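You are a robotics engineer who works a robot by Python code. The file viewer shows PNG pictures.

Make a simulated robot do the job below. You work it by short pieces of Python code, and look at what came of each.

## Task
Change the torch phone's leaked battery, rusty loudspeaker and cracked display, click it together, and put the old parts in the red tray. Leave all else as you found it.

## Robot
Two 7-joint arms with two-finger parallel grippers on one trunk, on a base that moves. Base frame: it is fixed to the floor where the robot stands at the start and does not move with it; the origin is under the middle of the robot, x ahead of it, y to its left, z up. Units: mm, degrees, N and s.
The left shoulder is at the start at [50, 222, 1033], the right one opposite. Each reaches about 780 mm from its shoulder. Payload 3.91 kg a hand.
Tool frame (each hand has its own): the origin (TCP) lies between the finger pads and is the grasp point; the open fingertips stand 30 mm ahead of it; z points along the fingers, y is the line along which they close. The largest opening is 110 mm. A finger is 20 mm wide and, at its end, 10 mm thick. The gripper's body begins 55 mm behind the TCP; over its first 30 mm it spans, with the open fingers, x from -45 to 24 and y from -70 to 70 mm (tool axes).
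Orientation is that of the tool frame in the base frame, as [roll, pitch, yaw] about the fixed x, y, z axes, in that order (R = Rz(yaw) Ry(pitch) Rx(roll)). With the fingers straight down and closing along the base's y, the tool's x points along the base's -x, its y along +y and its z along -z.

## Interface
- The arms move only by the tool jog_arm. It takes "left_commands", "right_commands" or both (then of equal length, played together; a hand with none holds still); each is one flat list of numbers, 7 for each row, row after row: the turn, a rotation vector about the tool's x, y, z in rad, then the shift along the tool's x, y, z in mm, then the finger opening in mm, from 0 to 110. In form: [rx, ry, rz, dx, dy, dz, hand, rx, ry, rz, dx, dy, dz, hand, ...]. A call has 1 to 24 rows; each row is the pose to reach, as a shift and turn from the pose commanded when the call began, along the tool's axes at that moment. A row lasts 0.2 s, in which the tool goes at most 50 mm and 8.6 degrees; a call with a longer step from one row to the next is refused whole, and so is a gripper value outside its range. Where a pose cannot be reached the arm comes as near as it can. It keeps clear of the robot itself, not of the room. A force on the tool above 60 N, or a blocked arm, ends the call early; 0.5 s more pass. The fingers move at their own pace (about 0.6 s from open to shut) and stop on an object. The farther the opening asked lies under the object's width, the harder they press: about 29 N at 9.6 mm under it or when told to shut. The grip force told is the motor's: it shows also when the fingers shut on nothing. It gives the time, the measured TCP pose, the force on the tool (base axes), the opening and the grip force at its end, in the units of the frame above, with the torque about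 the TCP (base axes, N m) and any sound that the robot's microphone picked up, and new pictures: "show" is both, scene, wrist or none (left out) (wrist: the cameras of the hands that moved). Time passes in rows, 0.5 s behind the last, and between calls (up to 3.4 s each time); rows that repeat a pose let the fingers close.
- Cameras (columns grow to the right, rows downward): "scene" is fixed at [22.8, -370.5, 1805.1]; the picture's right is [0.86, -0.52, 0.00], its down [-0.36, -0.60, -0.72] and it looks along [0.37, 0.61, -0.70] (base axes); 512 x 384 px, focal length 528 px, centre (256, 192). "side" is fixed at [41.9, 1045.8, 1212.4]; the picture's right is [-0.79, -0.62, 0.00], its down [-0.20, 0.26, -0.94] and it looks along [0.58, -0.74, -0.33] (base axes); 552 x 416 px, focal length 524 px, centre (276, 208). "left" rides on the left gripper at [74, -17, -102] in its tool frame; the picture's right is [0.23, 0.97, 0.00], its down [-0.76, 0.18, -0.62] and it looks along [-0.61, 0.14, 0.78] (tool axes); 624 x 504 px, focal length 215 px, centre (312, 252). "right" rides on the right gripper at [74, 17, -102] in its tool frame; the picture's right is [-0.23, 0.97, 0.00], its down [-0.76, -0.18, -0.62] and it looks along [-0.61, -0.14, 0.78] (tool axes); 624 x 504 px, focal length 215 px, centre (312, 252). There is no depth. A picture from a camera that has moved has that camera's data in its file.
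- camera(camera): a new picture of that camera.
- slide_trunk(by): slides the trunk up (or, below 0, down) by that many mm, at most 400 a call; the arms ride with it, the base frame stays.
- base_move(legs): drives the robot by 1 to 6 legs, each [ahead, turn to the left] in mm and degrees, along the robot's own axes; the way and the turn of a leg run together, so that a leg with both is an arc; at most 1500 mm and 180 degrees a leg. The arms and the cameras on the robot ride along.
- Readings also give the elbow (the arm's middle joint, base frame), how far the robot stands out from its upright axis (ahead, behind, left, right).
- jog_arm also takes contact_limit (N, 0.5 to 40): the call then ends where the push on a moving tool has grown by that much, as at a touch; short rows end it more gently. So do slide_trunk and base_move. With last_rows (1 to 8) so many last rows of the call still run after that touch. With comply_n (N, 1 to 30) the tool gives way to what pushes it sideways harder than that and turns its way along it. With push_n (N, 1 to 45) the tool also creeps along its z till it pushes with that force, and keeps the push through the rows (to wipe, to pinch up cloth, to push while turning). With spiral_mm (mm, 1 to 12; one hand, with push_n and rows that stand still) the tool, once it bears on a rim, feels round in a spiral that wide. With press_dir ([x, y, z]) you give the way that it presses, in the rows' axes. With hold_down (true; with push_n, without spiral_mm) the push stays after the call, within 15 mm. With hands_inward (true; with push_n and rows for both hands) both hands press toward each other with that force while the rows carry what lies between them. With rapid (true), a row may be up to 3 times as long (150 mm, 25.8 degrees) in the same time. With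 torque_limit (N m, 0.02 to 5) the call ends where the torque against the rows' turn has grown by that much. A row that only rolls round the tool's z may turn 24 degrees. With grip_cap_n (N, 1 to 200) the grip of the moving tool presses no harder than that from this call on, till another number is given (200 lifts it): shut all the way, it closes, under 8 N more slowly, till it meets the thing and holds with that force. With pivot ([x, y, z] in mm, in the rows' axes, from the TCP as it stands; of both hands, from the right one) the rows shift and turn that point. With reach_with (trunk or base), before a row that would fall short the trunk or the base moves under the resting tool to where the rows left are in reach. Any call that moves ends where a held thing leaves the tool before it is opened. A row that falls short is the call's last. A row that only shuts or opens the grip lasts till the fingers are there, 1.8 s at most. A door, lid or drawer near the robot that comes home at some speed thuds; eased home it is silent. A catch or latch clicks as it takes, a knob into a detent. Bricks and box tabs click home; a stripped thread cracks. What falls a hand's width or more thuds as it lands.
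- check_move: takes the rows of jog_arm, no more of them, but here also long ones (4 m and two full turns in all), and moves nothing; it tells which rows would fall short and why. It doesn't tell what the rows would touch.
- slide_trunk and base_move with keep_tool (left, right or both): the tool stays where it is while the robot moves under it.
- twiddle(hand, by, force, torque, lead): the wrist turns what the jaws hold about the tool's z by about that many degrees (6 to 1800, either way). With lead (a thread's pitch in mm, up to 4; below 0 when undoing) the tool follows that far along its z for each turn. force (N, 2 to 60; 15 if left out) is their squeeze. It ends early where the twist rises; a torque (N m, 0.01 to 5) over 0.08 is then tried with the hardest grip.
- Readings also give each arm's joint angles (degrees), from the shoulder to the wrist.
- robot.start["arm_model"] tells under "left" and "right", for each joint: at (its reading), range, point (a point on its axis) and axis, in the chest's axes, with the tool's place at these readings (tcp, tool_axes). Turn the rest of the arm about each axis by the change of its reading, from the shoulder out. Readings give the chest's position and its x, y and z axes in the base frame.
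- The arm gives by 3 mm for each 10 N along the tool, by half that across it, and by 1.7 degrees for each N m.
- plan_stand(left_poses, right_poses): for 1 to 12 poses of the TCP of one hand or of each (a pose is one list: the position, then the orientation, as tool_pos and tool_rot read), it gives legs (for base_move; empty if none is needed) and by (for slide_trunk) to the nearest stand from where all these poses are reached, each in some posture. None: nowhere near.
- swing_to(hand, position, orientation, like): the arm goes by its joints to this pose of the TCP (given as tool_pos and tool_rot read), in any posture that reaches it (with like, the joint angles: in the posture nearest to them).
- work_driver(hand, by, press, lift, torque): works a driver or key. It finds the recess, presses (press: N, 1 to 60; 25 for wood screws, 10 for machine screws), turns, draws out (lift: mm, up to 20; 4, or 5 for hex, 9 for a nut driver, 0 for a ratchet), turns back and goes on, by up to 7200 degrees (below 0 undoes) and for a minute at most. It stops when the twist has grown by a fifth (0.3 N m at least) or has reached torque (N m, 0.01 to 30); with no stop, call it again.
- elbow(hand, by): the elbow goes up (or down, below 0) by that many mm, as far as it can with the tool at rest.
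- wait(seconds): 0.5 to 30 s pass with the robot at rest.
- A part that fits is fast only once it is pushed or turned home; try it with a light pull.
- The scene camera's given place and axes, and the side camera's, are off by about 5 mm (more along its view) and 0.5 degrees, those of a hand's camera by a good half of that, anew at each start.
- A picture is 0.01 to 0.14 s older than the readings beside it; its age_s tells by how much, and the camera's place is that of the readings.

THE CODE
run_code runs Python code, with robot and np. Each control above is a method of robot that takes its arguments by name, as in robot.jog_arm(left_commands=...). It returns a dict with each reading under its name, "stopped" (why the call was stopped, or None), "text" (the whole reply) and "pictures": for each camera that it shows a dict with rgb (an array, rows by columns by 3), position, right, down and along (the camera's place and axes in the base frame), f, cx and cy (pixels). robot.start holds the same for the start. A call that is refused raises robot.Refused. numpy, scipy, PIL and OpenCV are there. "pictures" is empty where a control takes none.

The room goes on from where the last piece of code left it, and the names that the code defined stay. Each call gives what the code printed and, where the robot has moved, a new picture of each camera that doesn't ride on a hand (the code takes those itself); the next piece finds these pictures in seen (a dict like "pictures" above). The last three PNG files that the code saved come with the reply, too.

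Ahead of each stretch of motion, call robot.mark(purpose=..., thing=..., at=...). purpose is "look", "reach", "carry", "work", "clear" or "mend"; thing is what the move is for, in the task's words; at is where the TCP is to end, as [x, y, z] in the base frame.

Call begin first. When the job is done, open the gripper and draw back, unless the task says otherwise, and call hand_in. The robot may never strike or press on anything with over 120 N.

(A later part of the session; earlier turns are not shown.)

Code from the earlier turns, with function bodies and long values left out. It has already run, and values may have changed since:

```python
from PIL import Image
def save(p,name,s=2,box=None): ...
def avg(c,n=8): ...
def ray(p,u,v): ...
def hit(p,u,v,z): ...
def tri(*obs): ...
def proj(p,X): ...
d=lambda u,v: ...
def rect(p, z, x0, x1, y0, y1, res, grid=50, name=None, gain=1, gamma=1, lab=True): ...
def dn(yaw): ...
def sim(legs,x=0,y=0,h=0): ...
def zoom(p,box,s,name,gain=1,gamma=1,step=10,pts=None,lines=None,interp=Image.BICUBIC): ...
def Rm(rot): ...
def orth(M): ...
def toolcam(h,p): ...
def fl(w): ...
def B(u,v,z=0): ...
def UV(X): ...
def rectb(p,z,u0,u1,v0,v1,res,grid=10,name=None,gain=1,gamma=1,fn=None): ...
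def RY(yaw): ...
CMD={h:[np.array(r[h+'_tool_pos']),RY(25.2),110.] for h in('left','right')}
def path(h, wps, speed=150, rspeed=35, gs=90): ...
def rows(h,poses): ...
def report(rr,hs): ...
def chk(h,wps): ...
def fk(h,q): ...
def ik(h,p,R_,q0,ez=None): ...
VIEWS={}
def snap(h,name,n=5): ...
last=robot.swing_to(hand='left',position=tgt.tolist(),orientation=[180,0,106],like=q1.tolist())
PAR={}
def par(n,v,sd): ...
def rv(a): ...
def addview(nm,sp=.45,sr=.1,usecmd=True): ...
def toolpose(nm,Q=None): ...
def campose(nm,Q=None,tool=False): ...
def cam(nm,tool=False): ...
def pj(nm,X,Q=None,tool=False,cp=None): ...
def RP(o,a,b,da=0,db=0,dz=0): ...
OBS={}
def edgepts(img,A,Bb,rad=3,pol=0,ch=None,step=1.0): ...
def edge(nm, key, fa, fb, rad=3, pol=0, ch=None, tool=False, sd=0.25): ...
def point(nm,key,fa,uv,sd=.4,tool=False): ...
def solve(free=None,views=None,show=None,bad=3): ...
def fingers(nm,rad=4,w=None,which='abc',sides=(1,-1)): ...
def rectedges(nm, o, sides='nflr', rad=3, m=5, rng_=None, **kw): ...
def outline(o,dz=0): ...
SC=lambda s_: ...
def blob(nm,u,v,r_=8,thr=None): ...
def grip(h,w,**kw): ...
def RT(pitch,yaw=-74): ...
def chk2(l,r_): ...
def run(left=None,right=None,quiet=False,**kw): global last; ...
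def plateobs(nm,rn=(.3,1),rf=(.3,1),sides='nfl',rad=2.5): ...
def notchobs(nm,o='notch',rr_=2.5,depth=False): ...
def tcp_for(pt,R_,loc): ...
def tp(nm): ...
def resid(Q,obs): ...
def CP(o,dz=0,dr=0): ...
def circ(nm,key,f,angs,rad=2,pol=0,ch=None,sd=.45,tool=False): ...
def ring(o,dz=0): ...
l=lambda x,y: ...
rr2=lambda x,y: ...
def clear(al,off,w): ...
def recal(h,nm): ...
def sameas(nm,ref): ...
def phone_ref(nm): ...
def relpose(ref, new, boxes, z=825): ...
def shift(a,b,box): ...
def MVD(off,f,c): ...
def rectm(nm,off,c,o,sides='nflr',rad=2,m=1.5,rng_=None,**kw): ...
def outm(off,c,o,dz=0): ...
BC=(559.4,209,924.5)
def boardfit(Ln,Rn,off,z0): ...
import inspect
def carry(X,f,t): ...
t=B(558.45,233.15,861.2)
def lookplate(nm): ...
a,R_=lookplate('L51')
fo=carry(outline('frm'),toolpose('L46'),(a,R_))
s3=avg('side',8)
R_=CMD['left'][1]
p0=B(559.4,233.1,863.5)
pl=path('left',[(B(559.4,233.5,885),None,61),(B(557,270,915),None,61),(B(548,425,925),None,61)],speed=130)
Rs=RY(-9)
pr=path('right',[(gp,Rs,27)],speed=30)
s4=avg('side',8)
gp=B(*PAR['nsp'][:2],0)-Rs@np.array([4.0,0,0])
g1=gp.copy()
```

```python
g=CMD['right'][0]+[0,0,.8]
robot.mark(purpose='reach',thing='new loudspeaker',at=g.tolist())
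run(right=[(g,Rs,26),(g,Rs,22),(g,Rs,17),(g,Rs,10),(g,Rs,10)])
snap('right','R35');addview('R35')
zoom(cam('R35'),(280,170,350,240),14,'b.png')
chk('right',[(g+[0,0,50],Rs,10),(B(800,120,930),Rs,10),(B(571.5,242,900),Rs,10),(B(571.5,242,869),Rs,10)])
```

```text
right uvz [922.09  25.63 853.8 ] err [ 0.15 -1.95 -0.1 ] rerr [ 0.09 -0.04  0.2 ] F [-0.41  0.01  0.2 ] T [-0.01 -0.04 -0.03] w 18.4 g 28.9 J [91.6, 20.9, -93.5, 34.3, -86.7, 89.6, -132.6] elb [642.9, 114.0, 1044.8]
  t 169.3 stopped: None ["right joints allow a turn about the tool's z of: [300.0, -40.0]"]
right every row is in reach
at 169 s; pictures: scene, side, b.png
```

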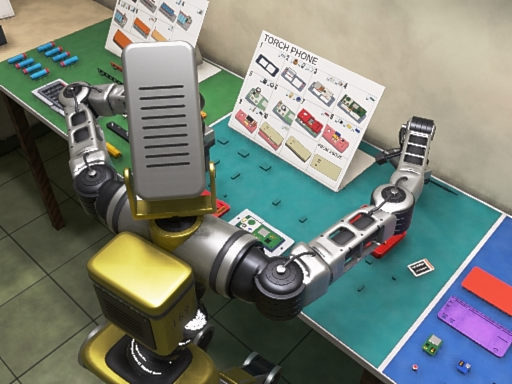

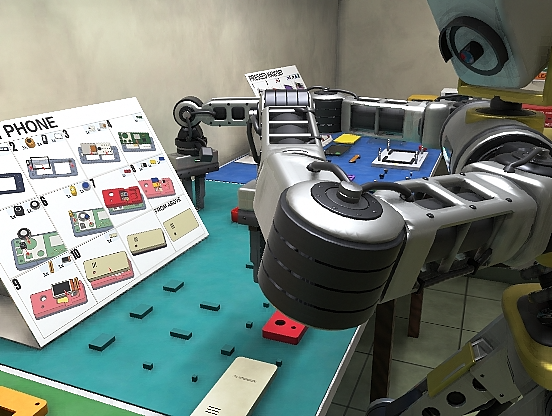

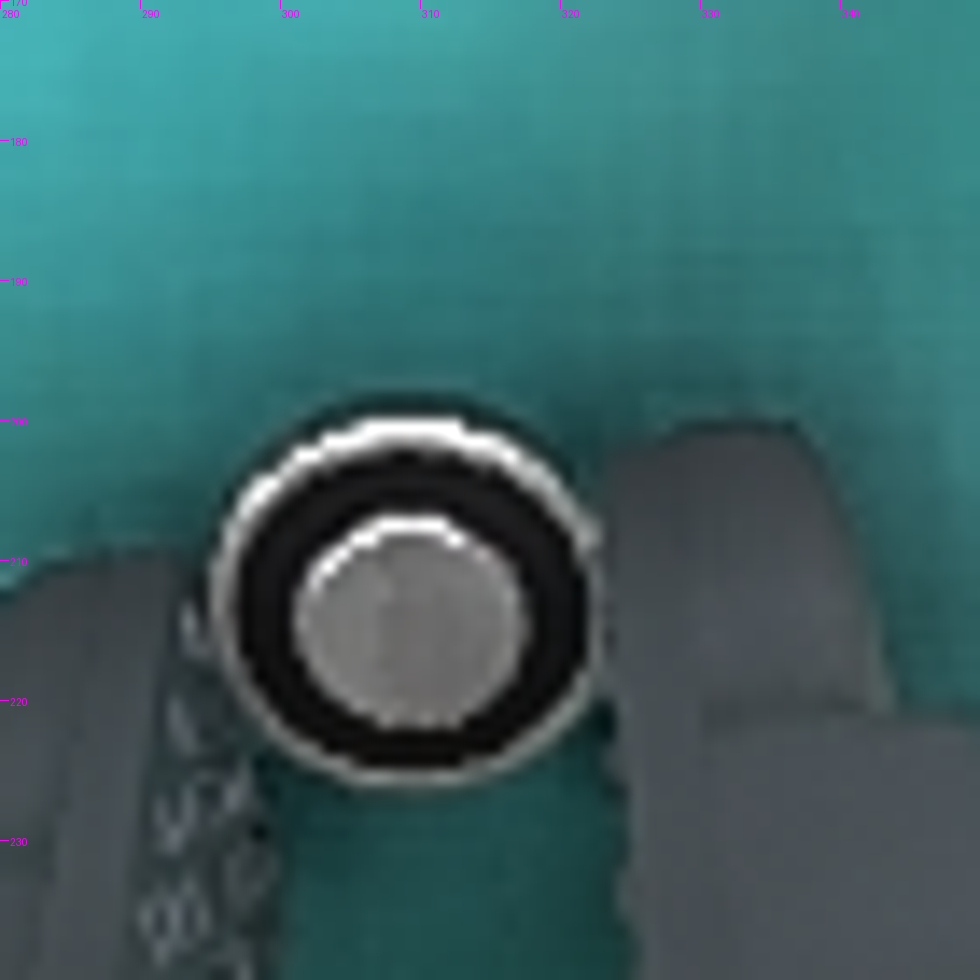

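```python
S=seen['scene']
print(UV(hit(S,337,191,823)),UV(hit(S,377,164,823)),UV(hit(cam('R32'),497,184,823)),UV(hit(S,229,128,823)))
sd=VIEWS['D0'];print(UV(tri([(S,385,87),(sd,136,97)])) if False else '')
s5=avg('scene',8);zoom(s5,(220,195,310,270),11,'a.png',gamma=.8);zoom(VIEWS['S0'],(220,195,310,270),11,'b.png',gamma=.8)
```

```text
[812.93 168.68 823.  ] [978.67 151.41 823.  ] [1004.45  156.18  823.  ] [812.77 576.7  823.  ]

at 169 s; pictures: a.png, b.png
```

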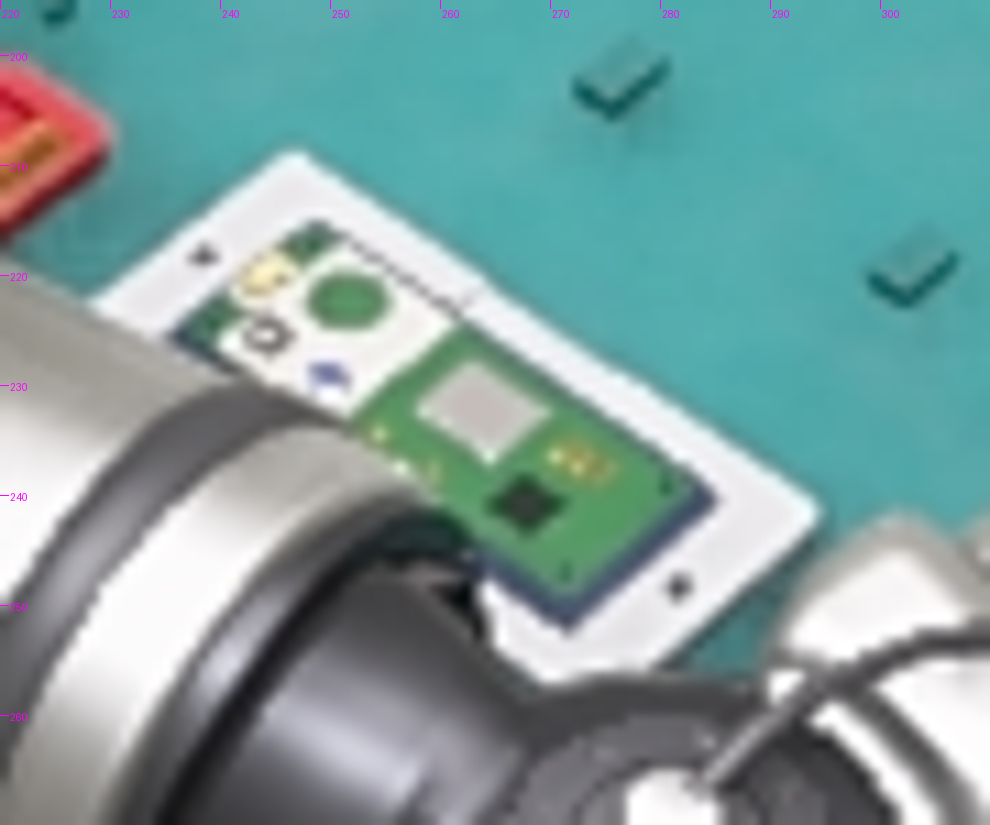

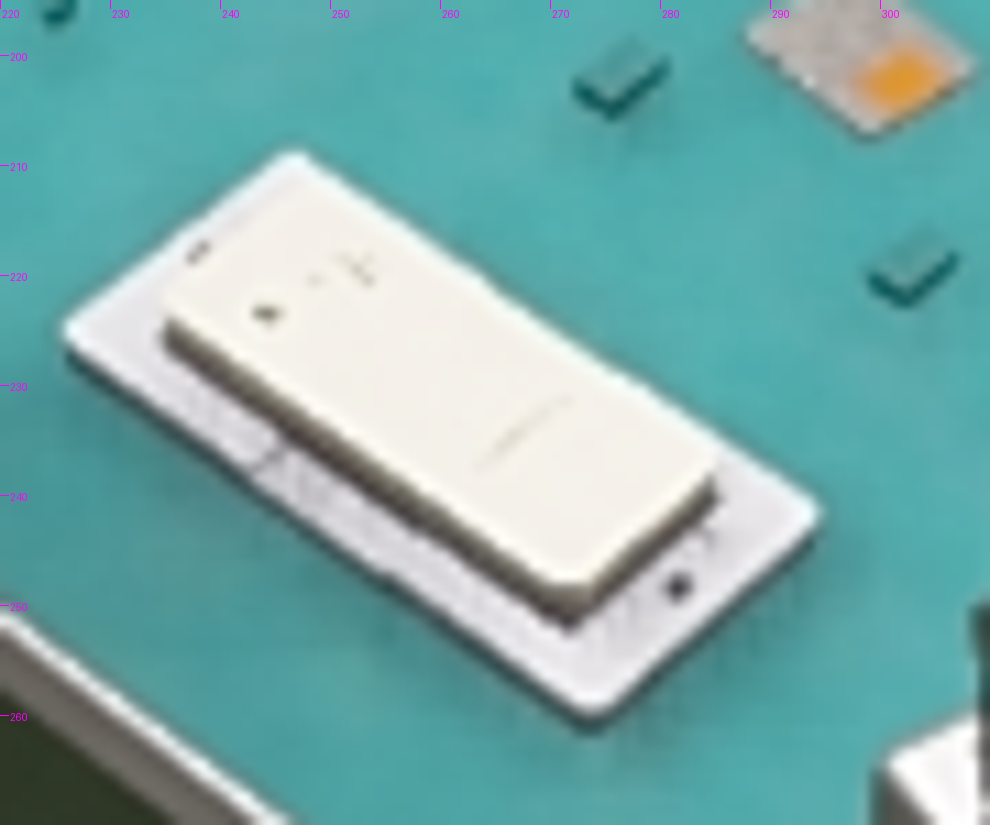

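```python
t=B(571.3,242.2,882)
robot.mark(purpose='carry',thing='new loudspeaker',at=[t[0],t[1],869.5])
run(right=path('right',[(CMD['right'][0]+[0,0,22],None,None),(B(890,30,903),None,None),(B(780,52,915),None,None),(B(630,180,912),None,None),(B(578,235,897),None,None),(t,None,None)],speed=140))
snap('right','R36');addview('R36',.8,.15)
zoom(cam('R36'),(120,60,460,300),3.5,'a.png',step=20,lines=[outline('plate')])
```

```text
right uvz [570.62 240.22 881.4 ] err [-0.68 -1.98 -0.6 ] rerr [-0.   0.   0.2] F [ 0.01 -0.32  0.  ] T [-0.01  0.02  0.03] w 18.4 g 29.1 J [98.5, 15.4, -91.5, 115.9, -82.2, 87.2, -45.8] elb [634.4, 142.7, 1082.7]
  t 173.6 stopped: None ["right joints allow a turn about the tool's z of: [290.0, -120.0]"]
at 174 s; pictures: scene, side, a.png
```

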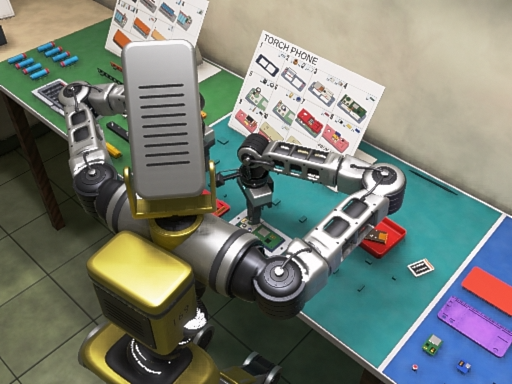

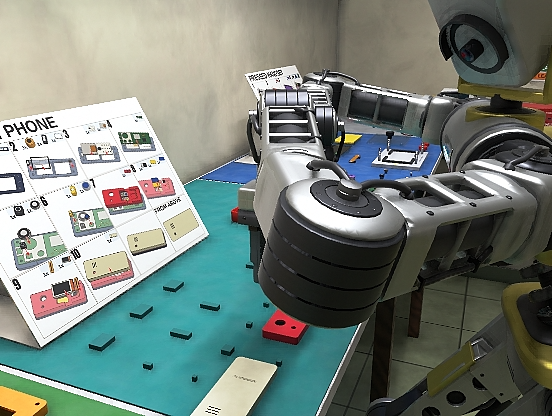

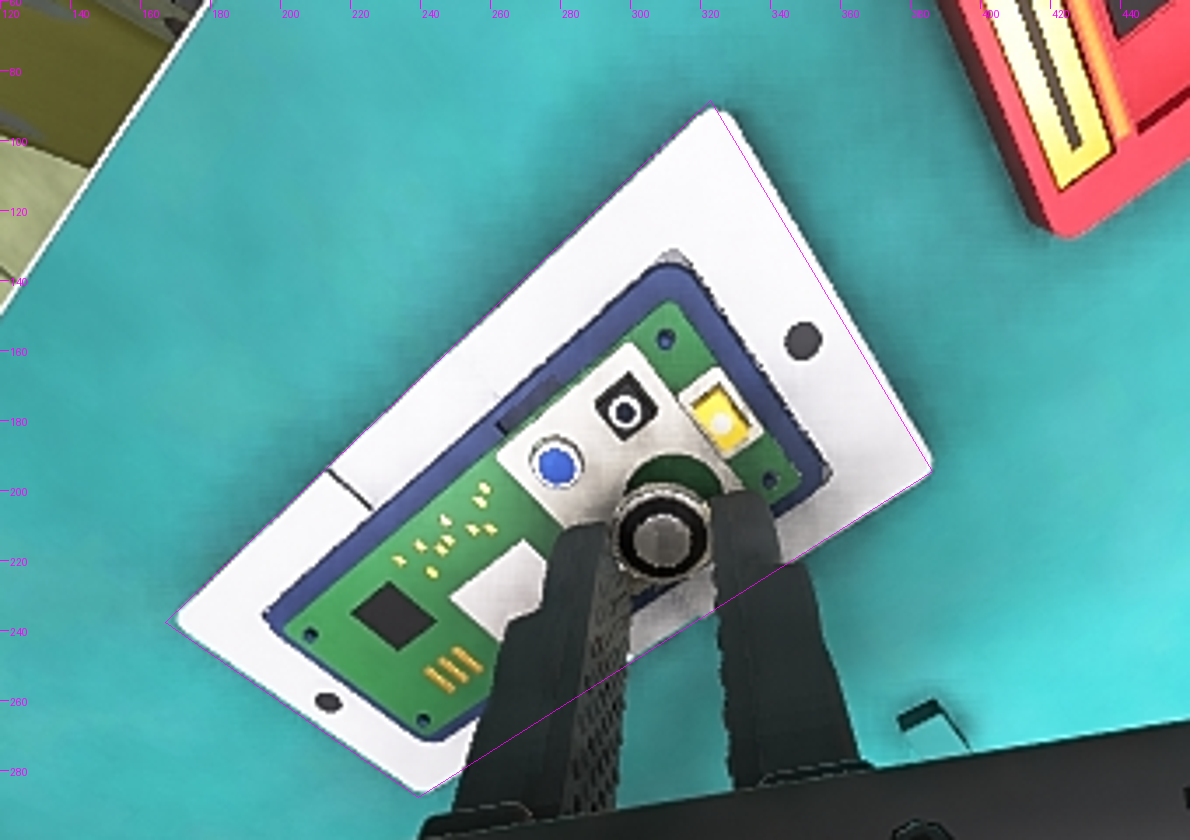

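```python
def plateR(nm,rad):
    rectedges(nm,'plate','nlr',rad=rad,rng_={'n':(.3,1)})
    edge(nm,'platen2',RP('plate',-1,-.92),RP('plate',-1,-.3),rad)
    edge(nm,'platef',RP('plate',1,.75),RP('plate',1,.92),rad)
    for s_ in(1,-1):
        u,v=pj(nm,SC(s_)(PAR));sc=np.linalg.norm(pj(nm,SC(s_)(PAR)+B(0,3.5,0))-[u,v])
        try: point(nm,'scr%d'%s_,SC(s_),blob(nm,u,v,int(sc*1.6+3.5)),.25)
        except Exception as e: print('no screw',nm)
for it in range(3):
    plateR('R36',5 if it==0 else 1.5);solve(free=['v_R36'],views=['R36'],show=[])
tp('R36')
print(BC)
par('bn',[-.2,.3,-86.8,0,0,0],[3,3,3,.7,.5,1.5]);par('fn',[0,0,-86.8,0,0,0],[3,3,3,.7,.5,1.5])
for it in range(3):
    rr_=2.5 if it==0 else 1.3
    Ln='L51';off='bn'
    rectm(Ln,off,BC,'car','nfr',rr_,ch=[1,0,0]);rectm(Ln,off,BC,'car','l',rr_,rng_={'l':(.45,1)},ch=[1,0,0]);rectm(Ln,off,BC,'car','l',rr_,rng_={'l':(-1,-.45)},ch=[1,0,0])
    rectm(Ln,off,BC,'shl','nflr',rr_,ch=[1,0,0]);circ(Ln,'mseat',MVD(off,CP('seat'),BC),np.arange(0,360,20),rr_,ch=[1,0,0])
    Rn='R36'
    rectm(Rn,off,BC,'car','n',rr_,ch=[1,0,0]);rectm(Rn,off,BC,'car','r',rr_,rng_={'r':(-1,0)},ch=[1,0,0]);rectm(Rn,off,BC,'car','l',rr_,rng_={'l':(-1,-.45)},ch=[1,0,0])
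    rectm(Rn,off,BC,'chip','nflr',rr_,ch=[0,1,0]);rectm(Rn,off,BC,'shl','n',rr_,ch=[1,0,0]);rectm(Rn,off,BC,'shl','r',rr_,rng_={'r':(-1,.3)},ch=[1,0,0])
    circ(Rn,'mseat',MVD(off,CP('seat'),BC),np.arange(95,215,12),rr_,ch=[1,0,0])
    solve(free=['v_R36','v_L51','bn'],views=['R36','L51'],show=['bn','v_L51'] if it==2 else [])
tp('R36');tp('L51')
sr=MVD('bn',CP('seat'),BC)(PAR,np.arange(0,361,10.))[0];print(UV(sr[:-1].mean(0)))
zoom(cam('R36'),(190,120,370,285),6.5,'a.png',step=20,lines=[outm('bn',BC,o) for o in['car','shl','chip','brd']]+[sr])
zoom(cam('R36'),(280,170,350,240),14,'b.png',gamma=.7)
```

```text
rms 0.38 n 7 []
rms 0.39 n 7 []
rms 0.39 n 7 []
R36 true [570.6  239.82 881.69] true-cmd [-0.7  -2.38 -0.31] rot [-0.03  0.04  0.15]
(559.4, 209, 924.5)
rms 0.48 n 31 []
rms 0.48 n 31 []
rms 0.48 n 31 []
  v_L51 [-0.09 -0.07  1.    0.15 -0.03 -0.15] +- [0.1  0.09 0.22 0.11 0.11 0.08]
  bn [ -0.32   0.27 -86.64   0.02  -0.25  -0.15] +- [0.09 0.16 0.3  0.23 0.34 0.1 ]
R36 true [570.68 239.79 881.84] true-cmd [-0.62 -2.41 -0.16] rot [-0.01  0.11  0.17]
L51 true [559.28 232.93 862.99] true-cmd [ 0.83 -0.22  1.79] rot [ 0.15 -0.1  -0.18]
[567.54 243.72 839.76]
at 174 s; pictures: a.png, b.png
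```

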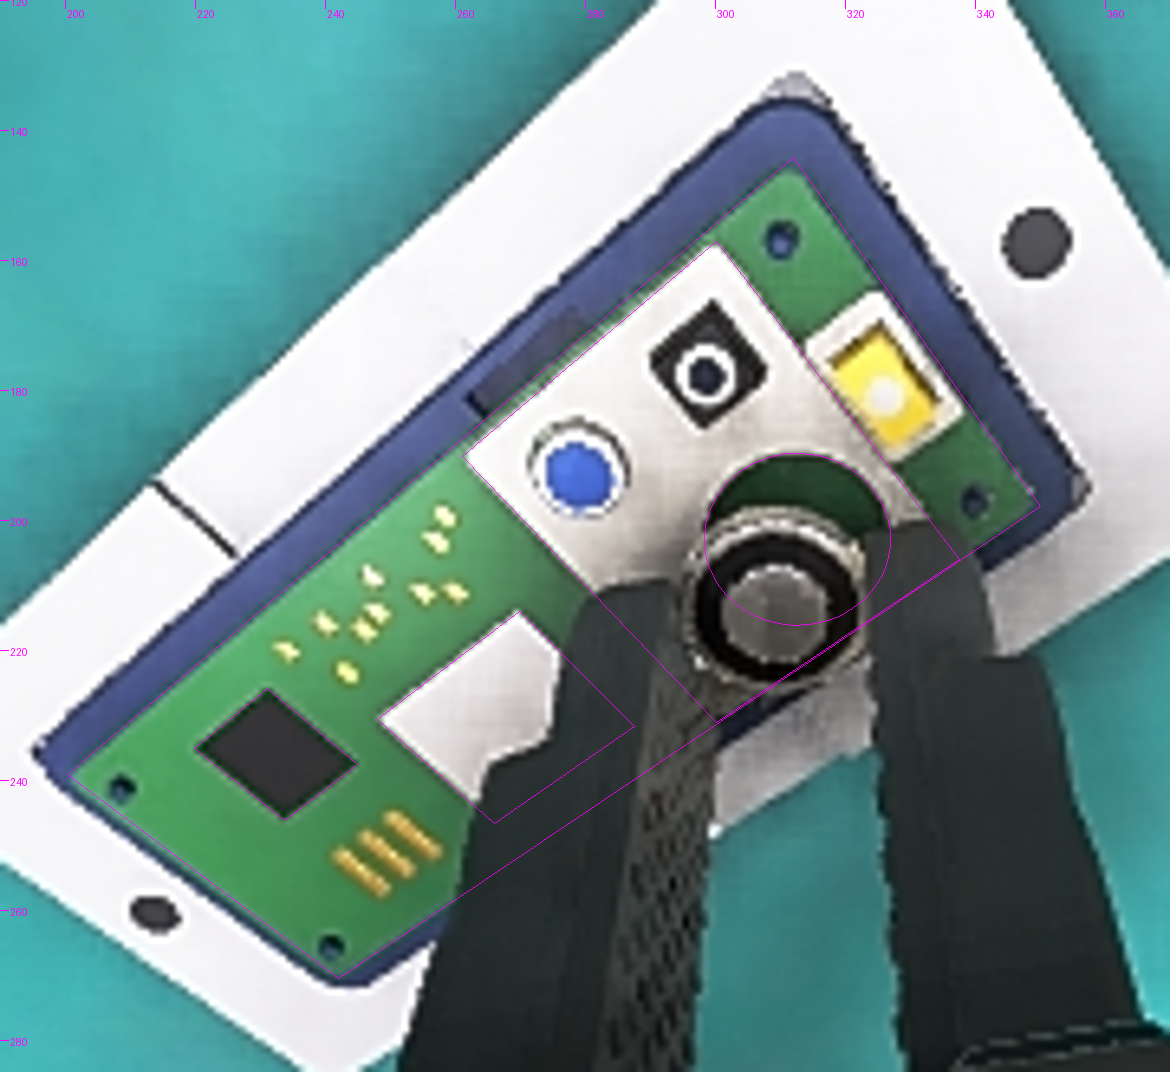

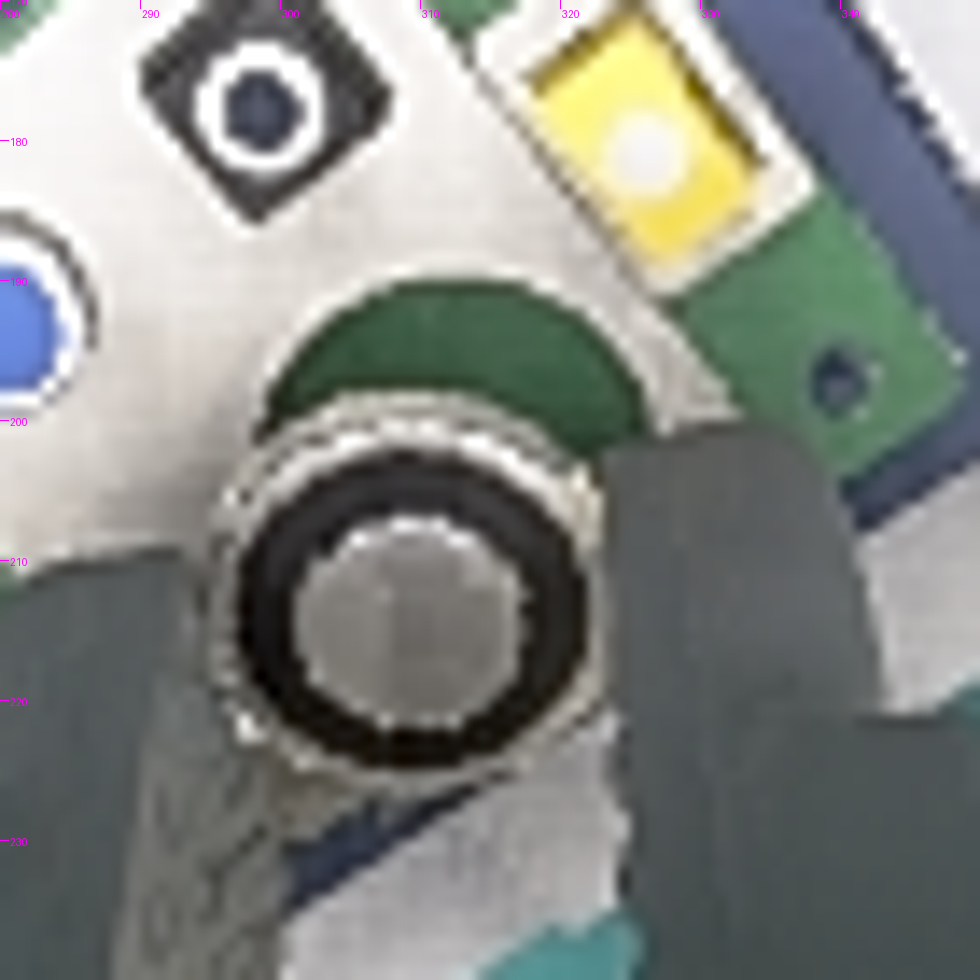

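```python
def TC(o,dz=0,dr=0):
    def f(Q,ang):
        q=Q[o];z=dz(Q) if callable(dz) else dz;a=np.radians(ang);n=np.stack([np.cos(a),np.sin(a),0*a],1);t=np.stack([-np.sin(a),np.cos(a),0*a],1)
        X=np.array([q[0],q[1],q[2]+z])+(q[3]+dr)*n;return X,X-.3*t
    return f
par('st',[4,0,28,9.75],[2,1,.5,.2]);par('sth',[3.0],[1])
for it in range(3):
    circ('R35','st',TC('st'),np.r_[np.arange(-60,61,15),np.arange(120,241,15)],1.5,ch=[1,0,0],pol=1,tool=True)
    circ('R36','sb',TC('st',lambda Q:Q['sth'][0]),np.arange(-30,46,7.5),1.5,ch=[1,0,0],pol=1,tool=True)
    solve(free=['st','sth'],views=['R35','R36'],show=None if it==2 else [])
def tl(nm,X):
    a,R_=toolpose(nm);return np.array(X)@R_.T+a
A=np.arange(0,361,10.)
zoom(cam('R36'),(280,170,350,240),14,'b.png',gamma=.7,lines=[tl('R36',TC('st')(PAR,A)[0]),tl('R36',TC('st',PAR['sth'][0])(PAR,A)[0]),sr])
zoom(cam('R35'),(280,170,350,240),14,'a.png',gamma=.7,lines=[tl('R35',TC('st')(PAR,A)[0]),tl('R35',TC('st',PAR['sth'][0])(PAR,A)[0])])
print(UV(tl('R36',[PAR['st'][0],PAR['st'][1],PAR['st'][2]+PAR['sth'][0]])))
```

```text
rms 0.64 n 19 [(('R36', 'sb'), [1.9, -0.2, -0.1, -0.2, -0.2, -0.0, 0.0, -0.1])]
rms 0.36 n 19 []
rms 0.36 n 19 []
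  st [ 4.37 -0.   28.02  9.73] +- [0.27 0.13 0.49 0.08]
  sth [3.3] +- [0.34]
[566.66 241.62 850.53]
at 174 s; pictures: b.png, a.png
```

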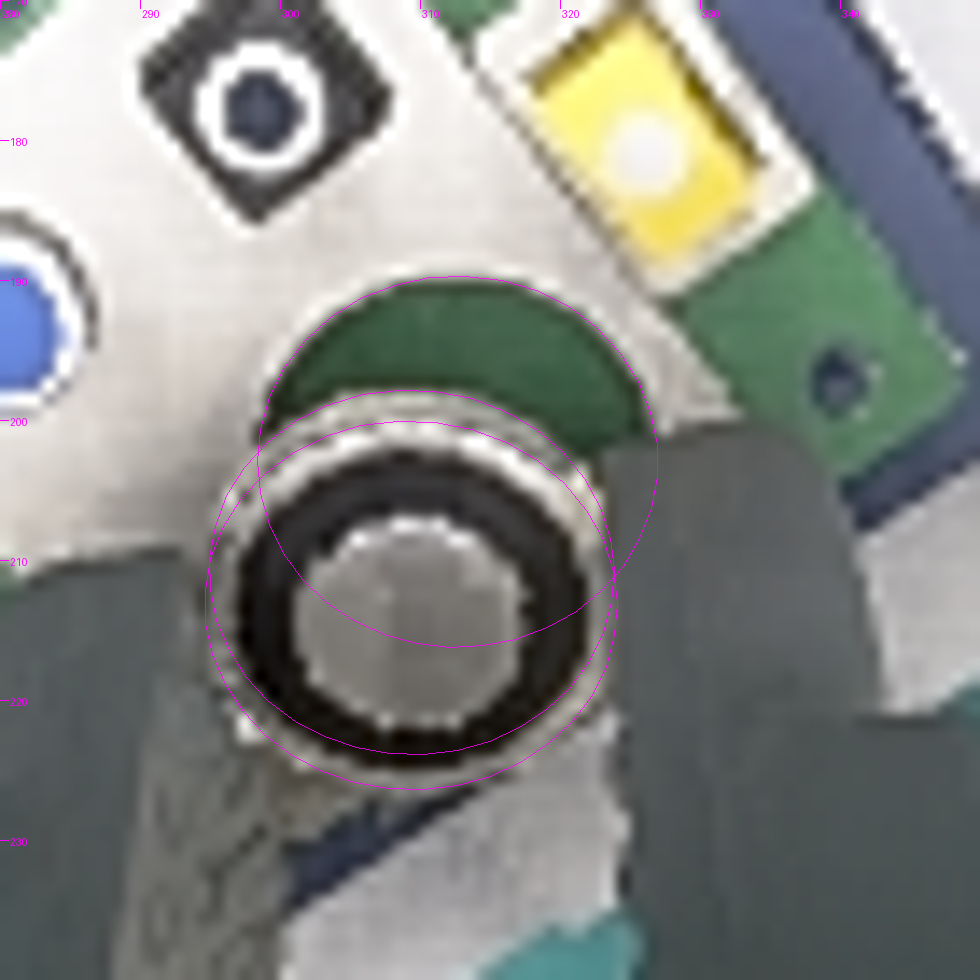

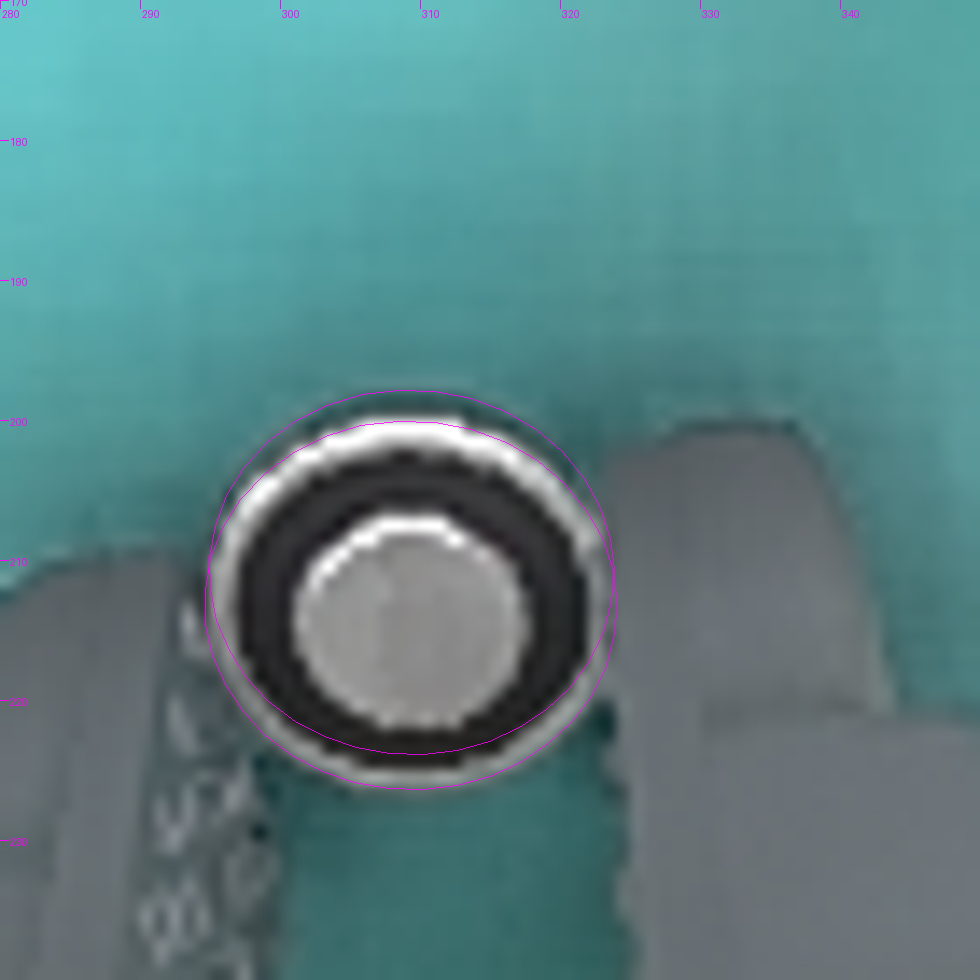

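```python
recal('right','R36')
t=CMD['right'][0]+B(.88,2.1,-9.2)
robot.mark(purpose='carry',thing='new loudspeaker',at=(t-[0,0,2.8]).tolist())
run(right=path('right',[(t+[0,0,4],None,None),(t,None,None)],speed=12))
def lookseat(Rn,arc=np.arange(95,215,12)):
    snap('right',Rn);addview(Rn,.8,.15)
    for it in range(3):
        rr_=2.5 if it==0 else 1.3;off='bn'
        plateR(Rn,3 if it==0 else 1.5)
        if it:
            rectm(Rn,off,BC,'car','n',rr_,ch=[1,0,0]);rectm(Rn,off,BC,'car','r',rr_,rng_={'r':(-1,-.2)},ch=[1,0,0]);rectm(Rn,off,BC,'car','l',rr_,rng_={'l':(-1,-.45)},ch=[1,0,0])
            rectm(Rn,off,BC,'chip','nflr',rr_,ch=[0,1,0]);rectm(Rn,off,BC,'shl','n',rr_,ch=[1,0,0])
        solve(free=['v_'+Rn],views=[Rn],show=[])
    tp(Rn);sb=tl(Rn,[PAR['st'][0],PAR['st'][1],PAR['st'][2]+PAR['sth'][0]]);print('speaker bottom',UV(sb),'to seat',UV(sr[:-1].mean(0)-sb))
    zoom(cam(Rn),(280,170,350,240),14,'b.png',gamma=.8,lines=[sr]);zoom(cam(Rn),(280,170,350,240),14,'a.png',gamma=.8)
    return sr[:-1].mean(0)-sb
d=lookseat('R37')
```

```text
right uvz [571.22 241.61 872.  ] err [-0.34 -0.28 -0.64] rerr [ 0.09 -0.04  0.2 ] F [-0.39 -0.62 -0.1 ] T [-0.02  0.01 -0.01] w 18.4 g 28.9 J [97.6, 15.0, -92.5, 115.6, -83.6, 86.4, -45.8] elb [634.2, 143.9, 1081.2]
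  t 174.9 stopped: None ["right joints allow a turn about the tool's z of: [220.0, -120.0]"]
rms 0.45 n 7 []
rms 0.51 n 15 []
rms 0.51 n 15 []
R37 true [571.76 242.05 872.69] true-cmd [0.19 0.16 0.05] rot [0.05 0.1  0.16]
speaker bottom [567.74 243.91 841.39] to seat [-0.2  -0.19 -1.63]
at 175 s; pictures: scene, side, b.png, a.png
```

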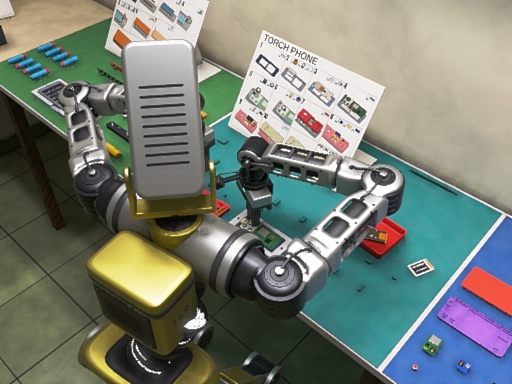

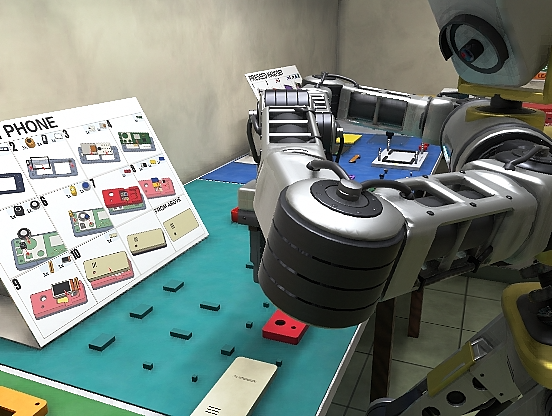

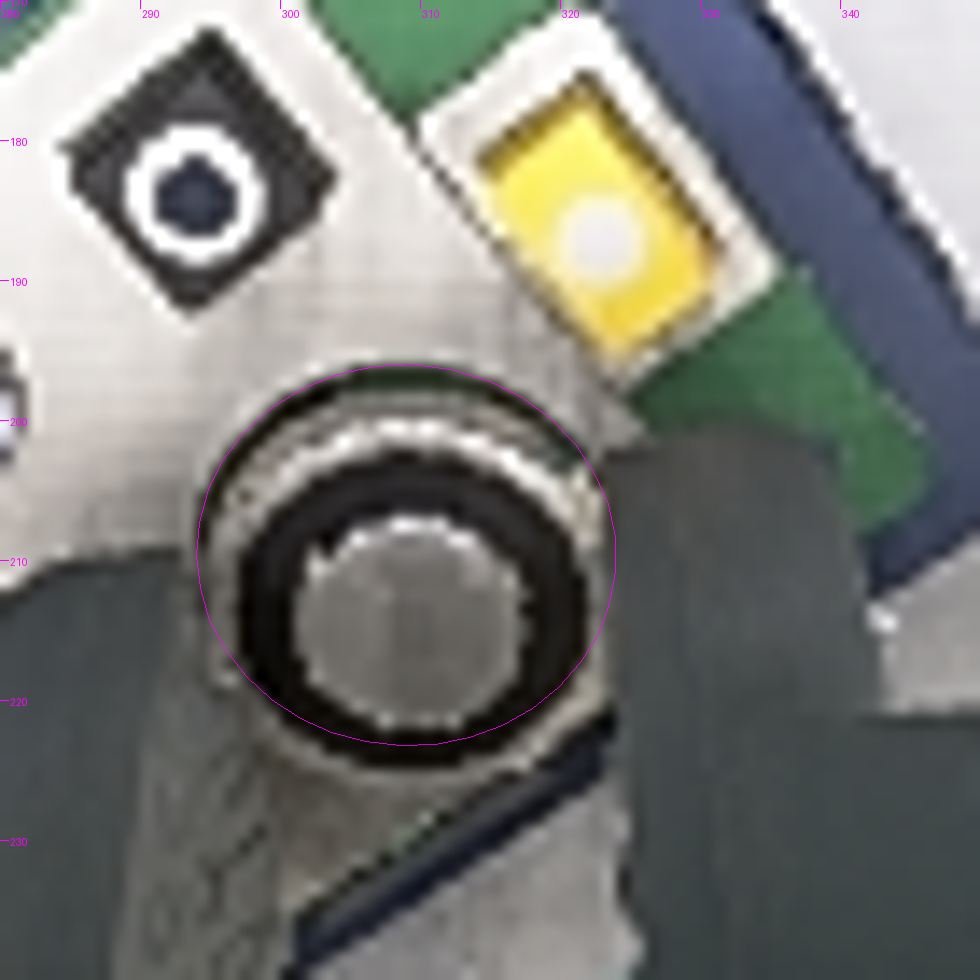

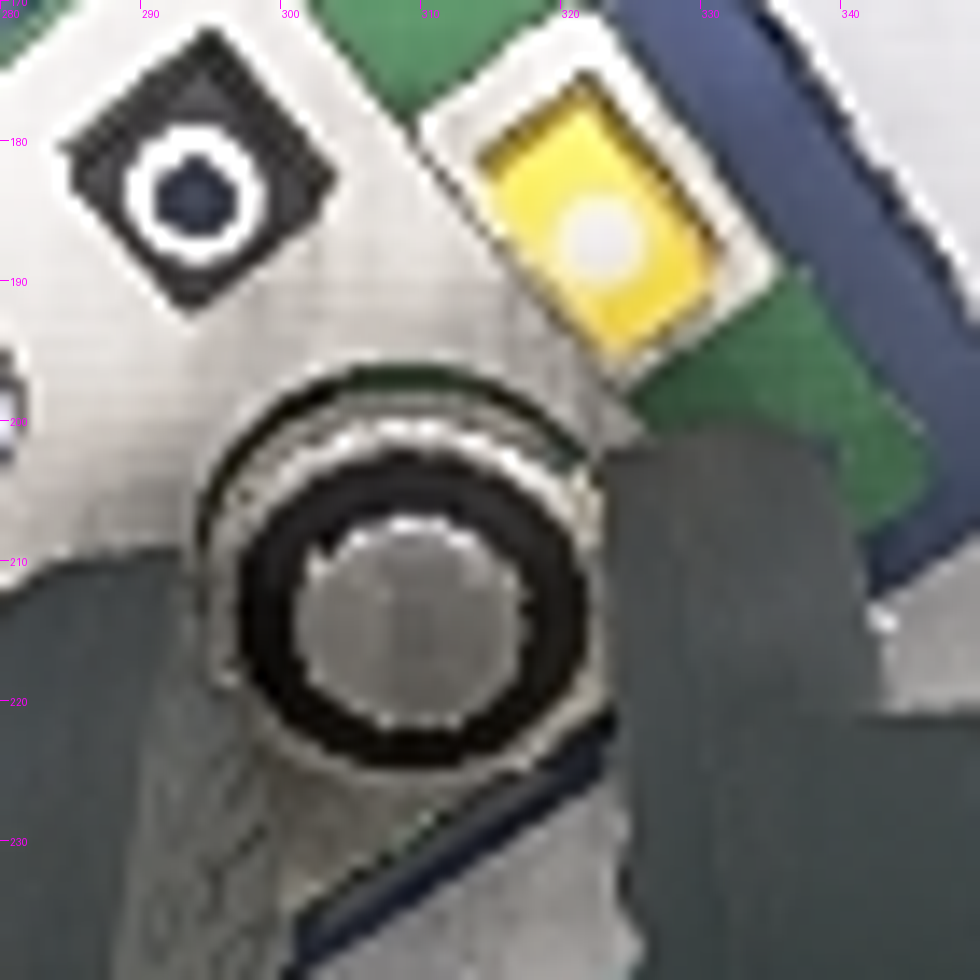

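```python
t=CMD['right'][0]+B(-.2,-.19,-4.2)
robot.mark(purpose='carry',thing='new loudspeaker',at=(t+[0,0,1.2]).tolist())
run(right=path('right',[(t+[0,0,3.2],None,None),(t,None,None)],speed=5),contact_limit=2)
d=lookseat('R38')
print(shift('R37','R38',(299,204,320,224)))
```

```text
right uvz [571.88 242.46 870.3 ] err [ 0.52  0.76 -0.5 ] rerr [ 0.09 -0.04  0.2 ] F [-0.27 -0.23  0.2 ] T [ 0.01 -0.03 -0.03] w 18.4 g 28.7 J [97.3, 15.0, -92.7, 115.7, -84.0, 86.2, -45.7] elb [632.6, 143.8, 1079.2]
  t 176.7 stopped: stopped in row 5 (right hand): the force on the tool changed by as much as was asked; the commanded pose now lies on the row's line, as far along as the tool got ["right joints allow a turn about the tool's z of: [220.0, -120.0]", "stopped in row 5 (right hand): the force on the tool changed by as much as was asked; the commanded pose now lies on the row's line, as far along as the tool got"]
rms 0.48 n 7 []
rms 0.51 n 15 []
rms 0.51 n 15 []
R38 true [571.47 241.91 870.12] true-cmd [ 0.1   0.22 -0.68] rot [0.12 0.09 0.16]
speaker bottom [567.45 243.81 838.82] to seat [ 0.09 -0.09  0.94]
(array([-0.01,  0.02], dtype=float32), 0.997)
at 177 s; pictures: scene, side, b.png, a.png
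```

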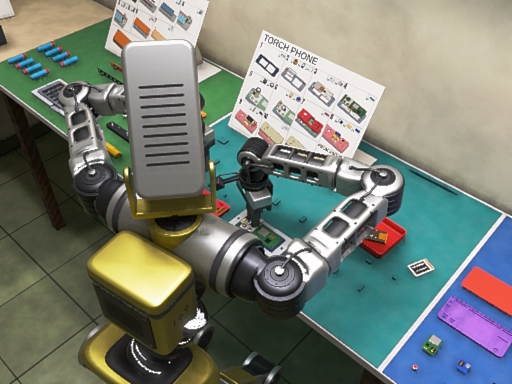

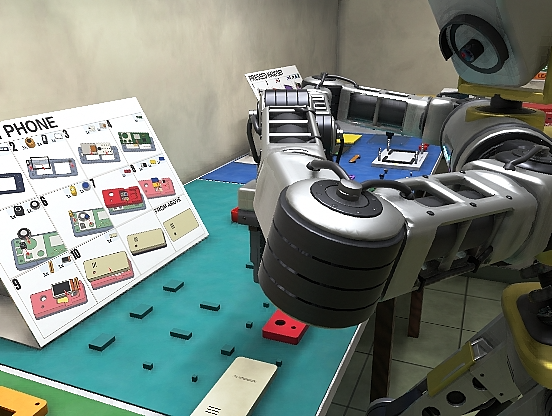

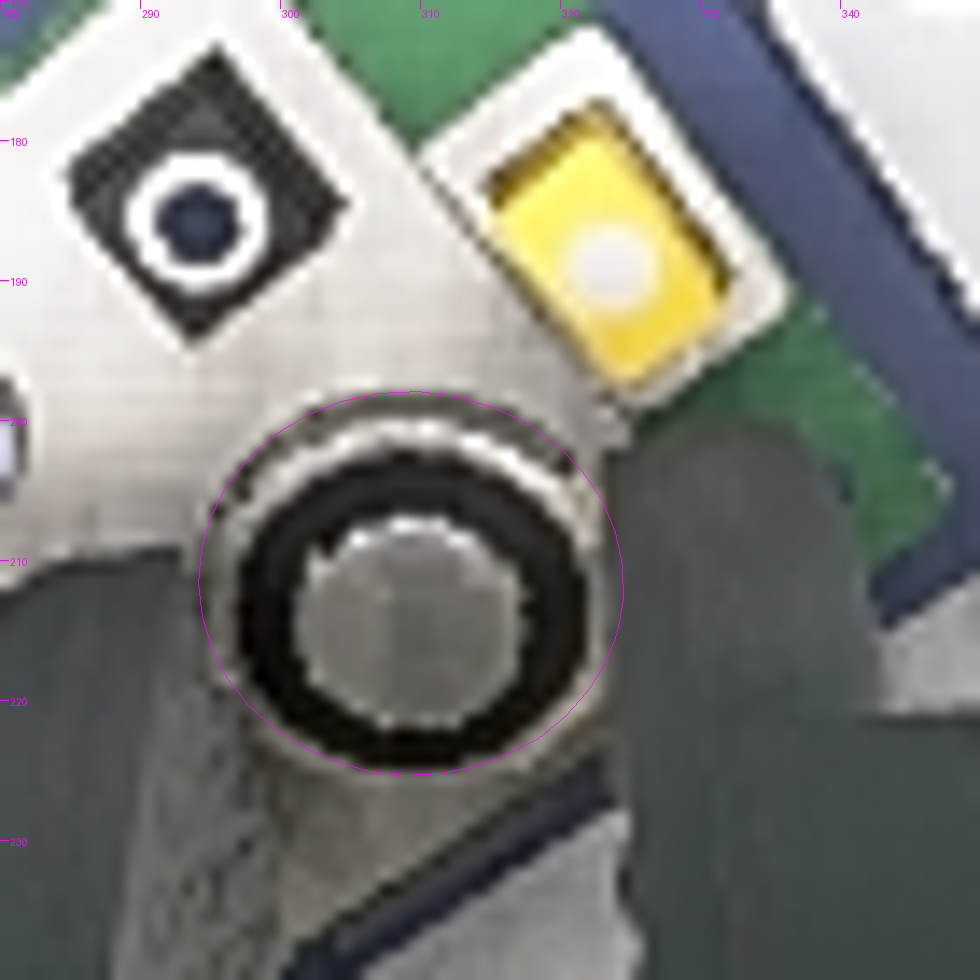

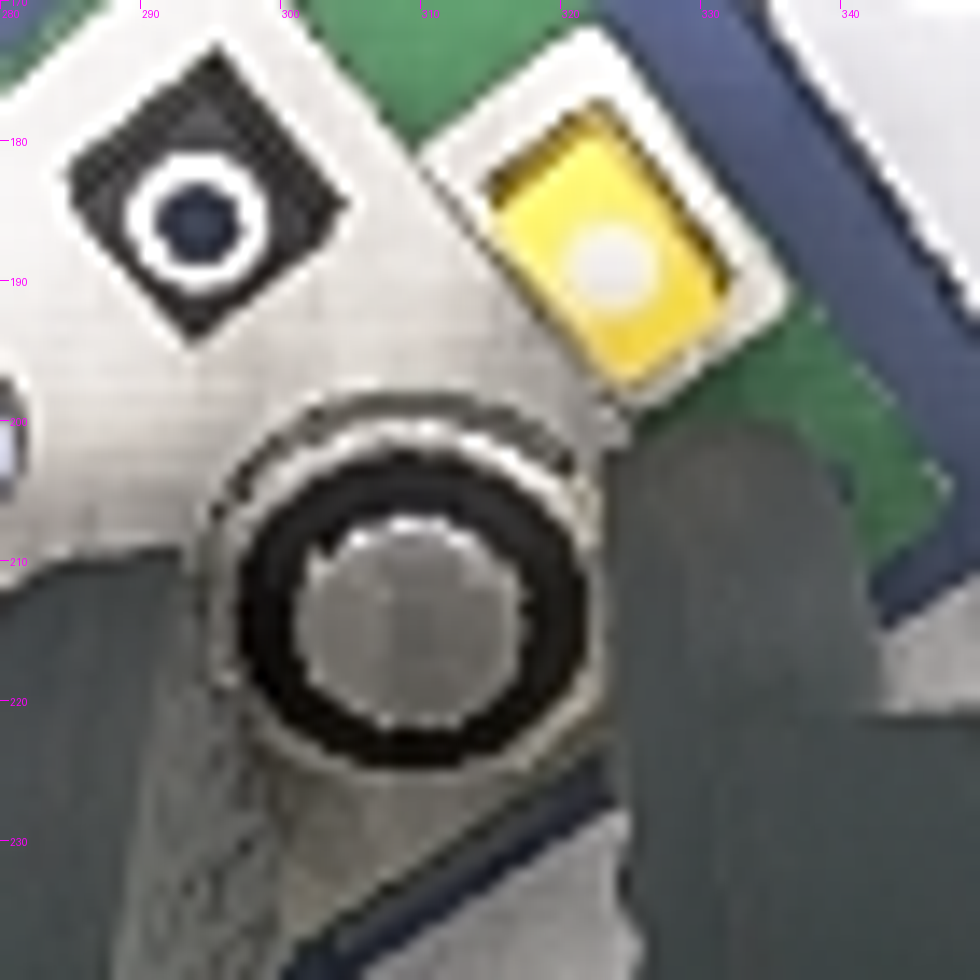

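```python
recal('right','R38')
g=CMD['right'][0].copy()
robot.mark(purpose='clear',thing='new loudspeaker',at=(g+[0,0,5]).tolist())
run(right=[(g+[0,0,.2],Rs,17),(g+[0,0,.2],Rs,23.5),(g+[0,0,.2],Rs,23.5)])
snap('right','R39');sameas('R39','R38')
print(shift('R38','R39',(299,204,320,224)),shift('R38','R39',(283,172,335,195)))
zoom(cam('R39'),(280,170,350,240),14,'a.png',gamma=.8)
```

```text
right uvz [571.88 242.46 870.3 ] err [ 0.42  0.55 -0.02] rerr [ 0.09 -0.04  0.2 ] F [-0.55  0.26  0.5 ] T [ 0.01 -0.    0.01] w 23.9 g 0.1 J [97.3, 15.0, -92.7, 115.7, -84.0, 86.2, -45.7] elb [632.6, 143.8, 1079.2]
  t 177.6 stopped: None ["right joints allow a turn about the tool's z of: [220.0, -120.0]"]
(array([-0.28, -0.83], dtype=float32), 0.922) (array([ 0.2 , -0.05], dtype=float32), 0.976)
at 178 s; pictures: scene, side, a.png
```

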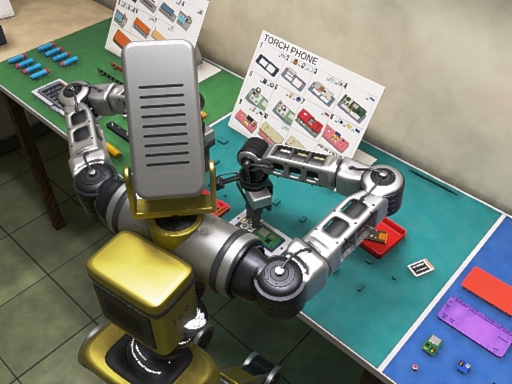

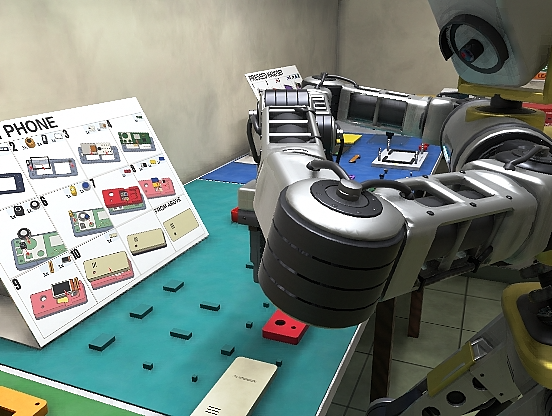

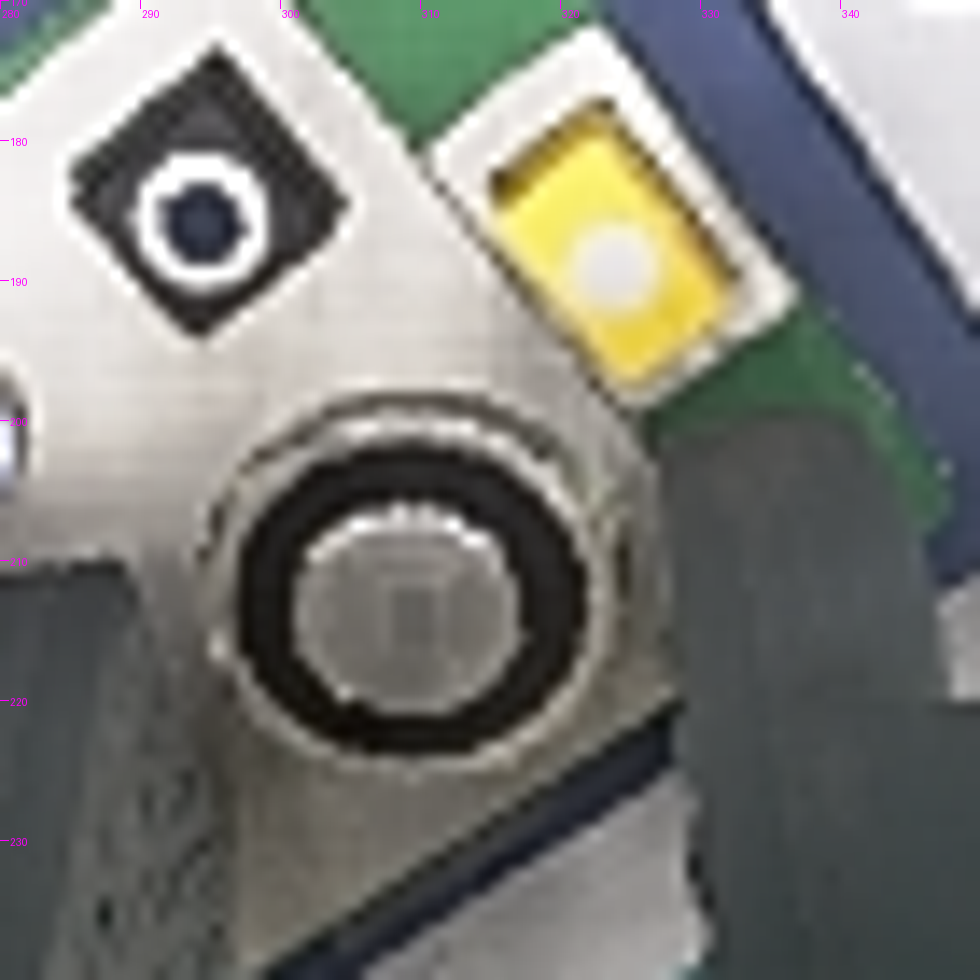

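```python
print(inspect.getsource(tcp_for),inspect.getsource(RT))
bc=UV(hit(seen['scene'],421,267,828));print(bc)
Rb=RT(25,-6);xh=np.array([np.cos(np.radians(174)),np.sin(np.radians(174)),0])
pb=tcp_for(B(738,-128,824.1+30)-3.5*xh,Rb,[-10,0,30]);print(UV(pb))
chk('right',[(g+[0,0,35],Rs,24),(B(620,130,925),RT(8,-8),35),(pb+[0,0,35],Rb,44),(pb,Rb,46),(pb-[0,0,30],Rb,46),(B(650,30,940),RT(25,-40),22),(tcp_for(B(559.15,186.2,843),RT(25),[-10,0,30]),RT(25),22)])
print(UV(VIEWS['L18']['cmd'][0]),UV(VIEWS['L18']['meas'][0]),VIEWS['L18']['w'])
ims=[Image.fromarray(np.asarray(VIEWS[k]['rgb'],np.uint8)).crop((200,40,440,300)).resize((600,650),Image.BICUBIC) for k in['L16','L17','L18','L12']]
W=Image.new('RGB',(1200,1300))
for i,I in enumerate(ims):W.paste(I,(600*(i%2),650*(i//2)))
W.save('a.png')
```

```text
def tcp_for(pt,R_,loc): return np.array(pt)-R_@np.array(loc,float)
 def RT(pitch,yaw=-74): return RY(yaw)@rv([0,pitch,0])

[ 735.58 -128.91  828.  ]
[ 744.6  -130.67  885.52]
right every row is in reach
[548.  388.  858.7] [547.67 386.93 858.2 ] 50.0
at 178 s; pictures: scene, side, a.png
```

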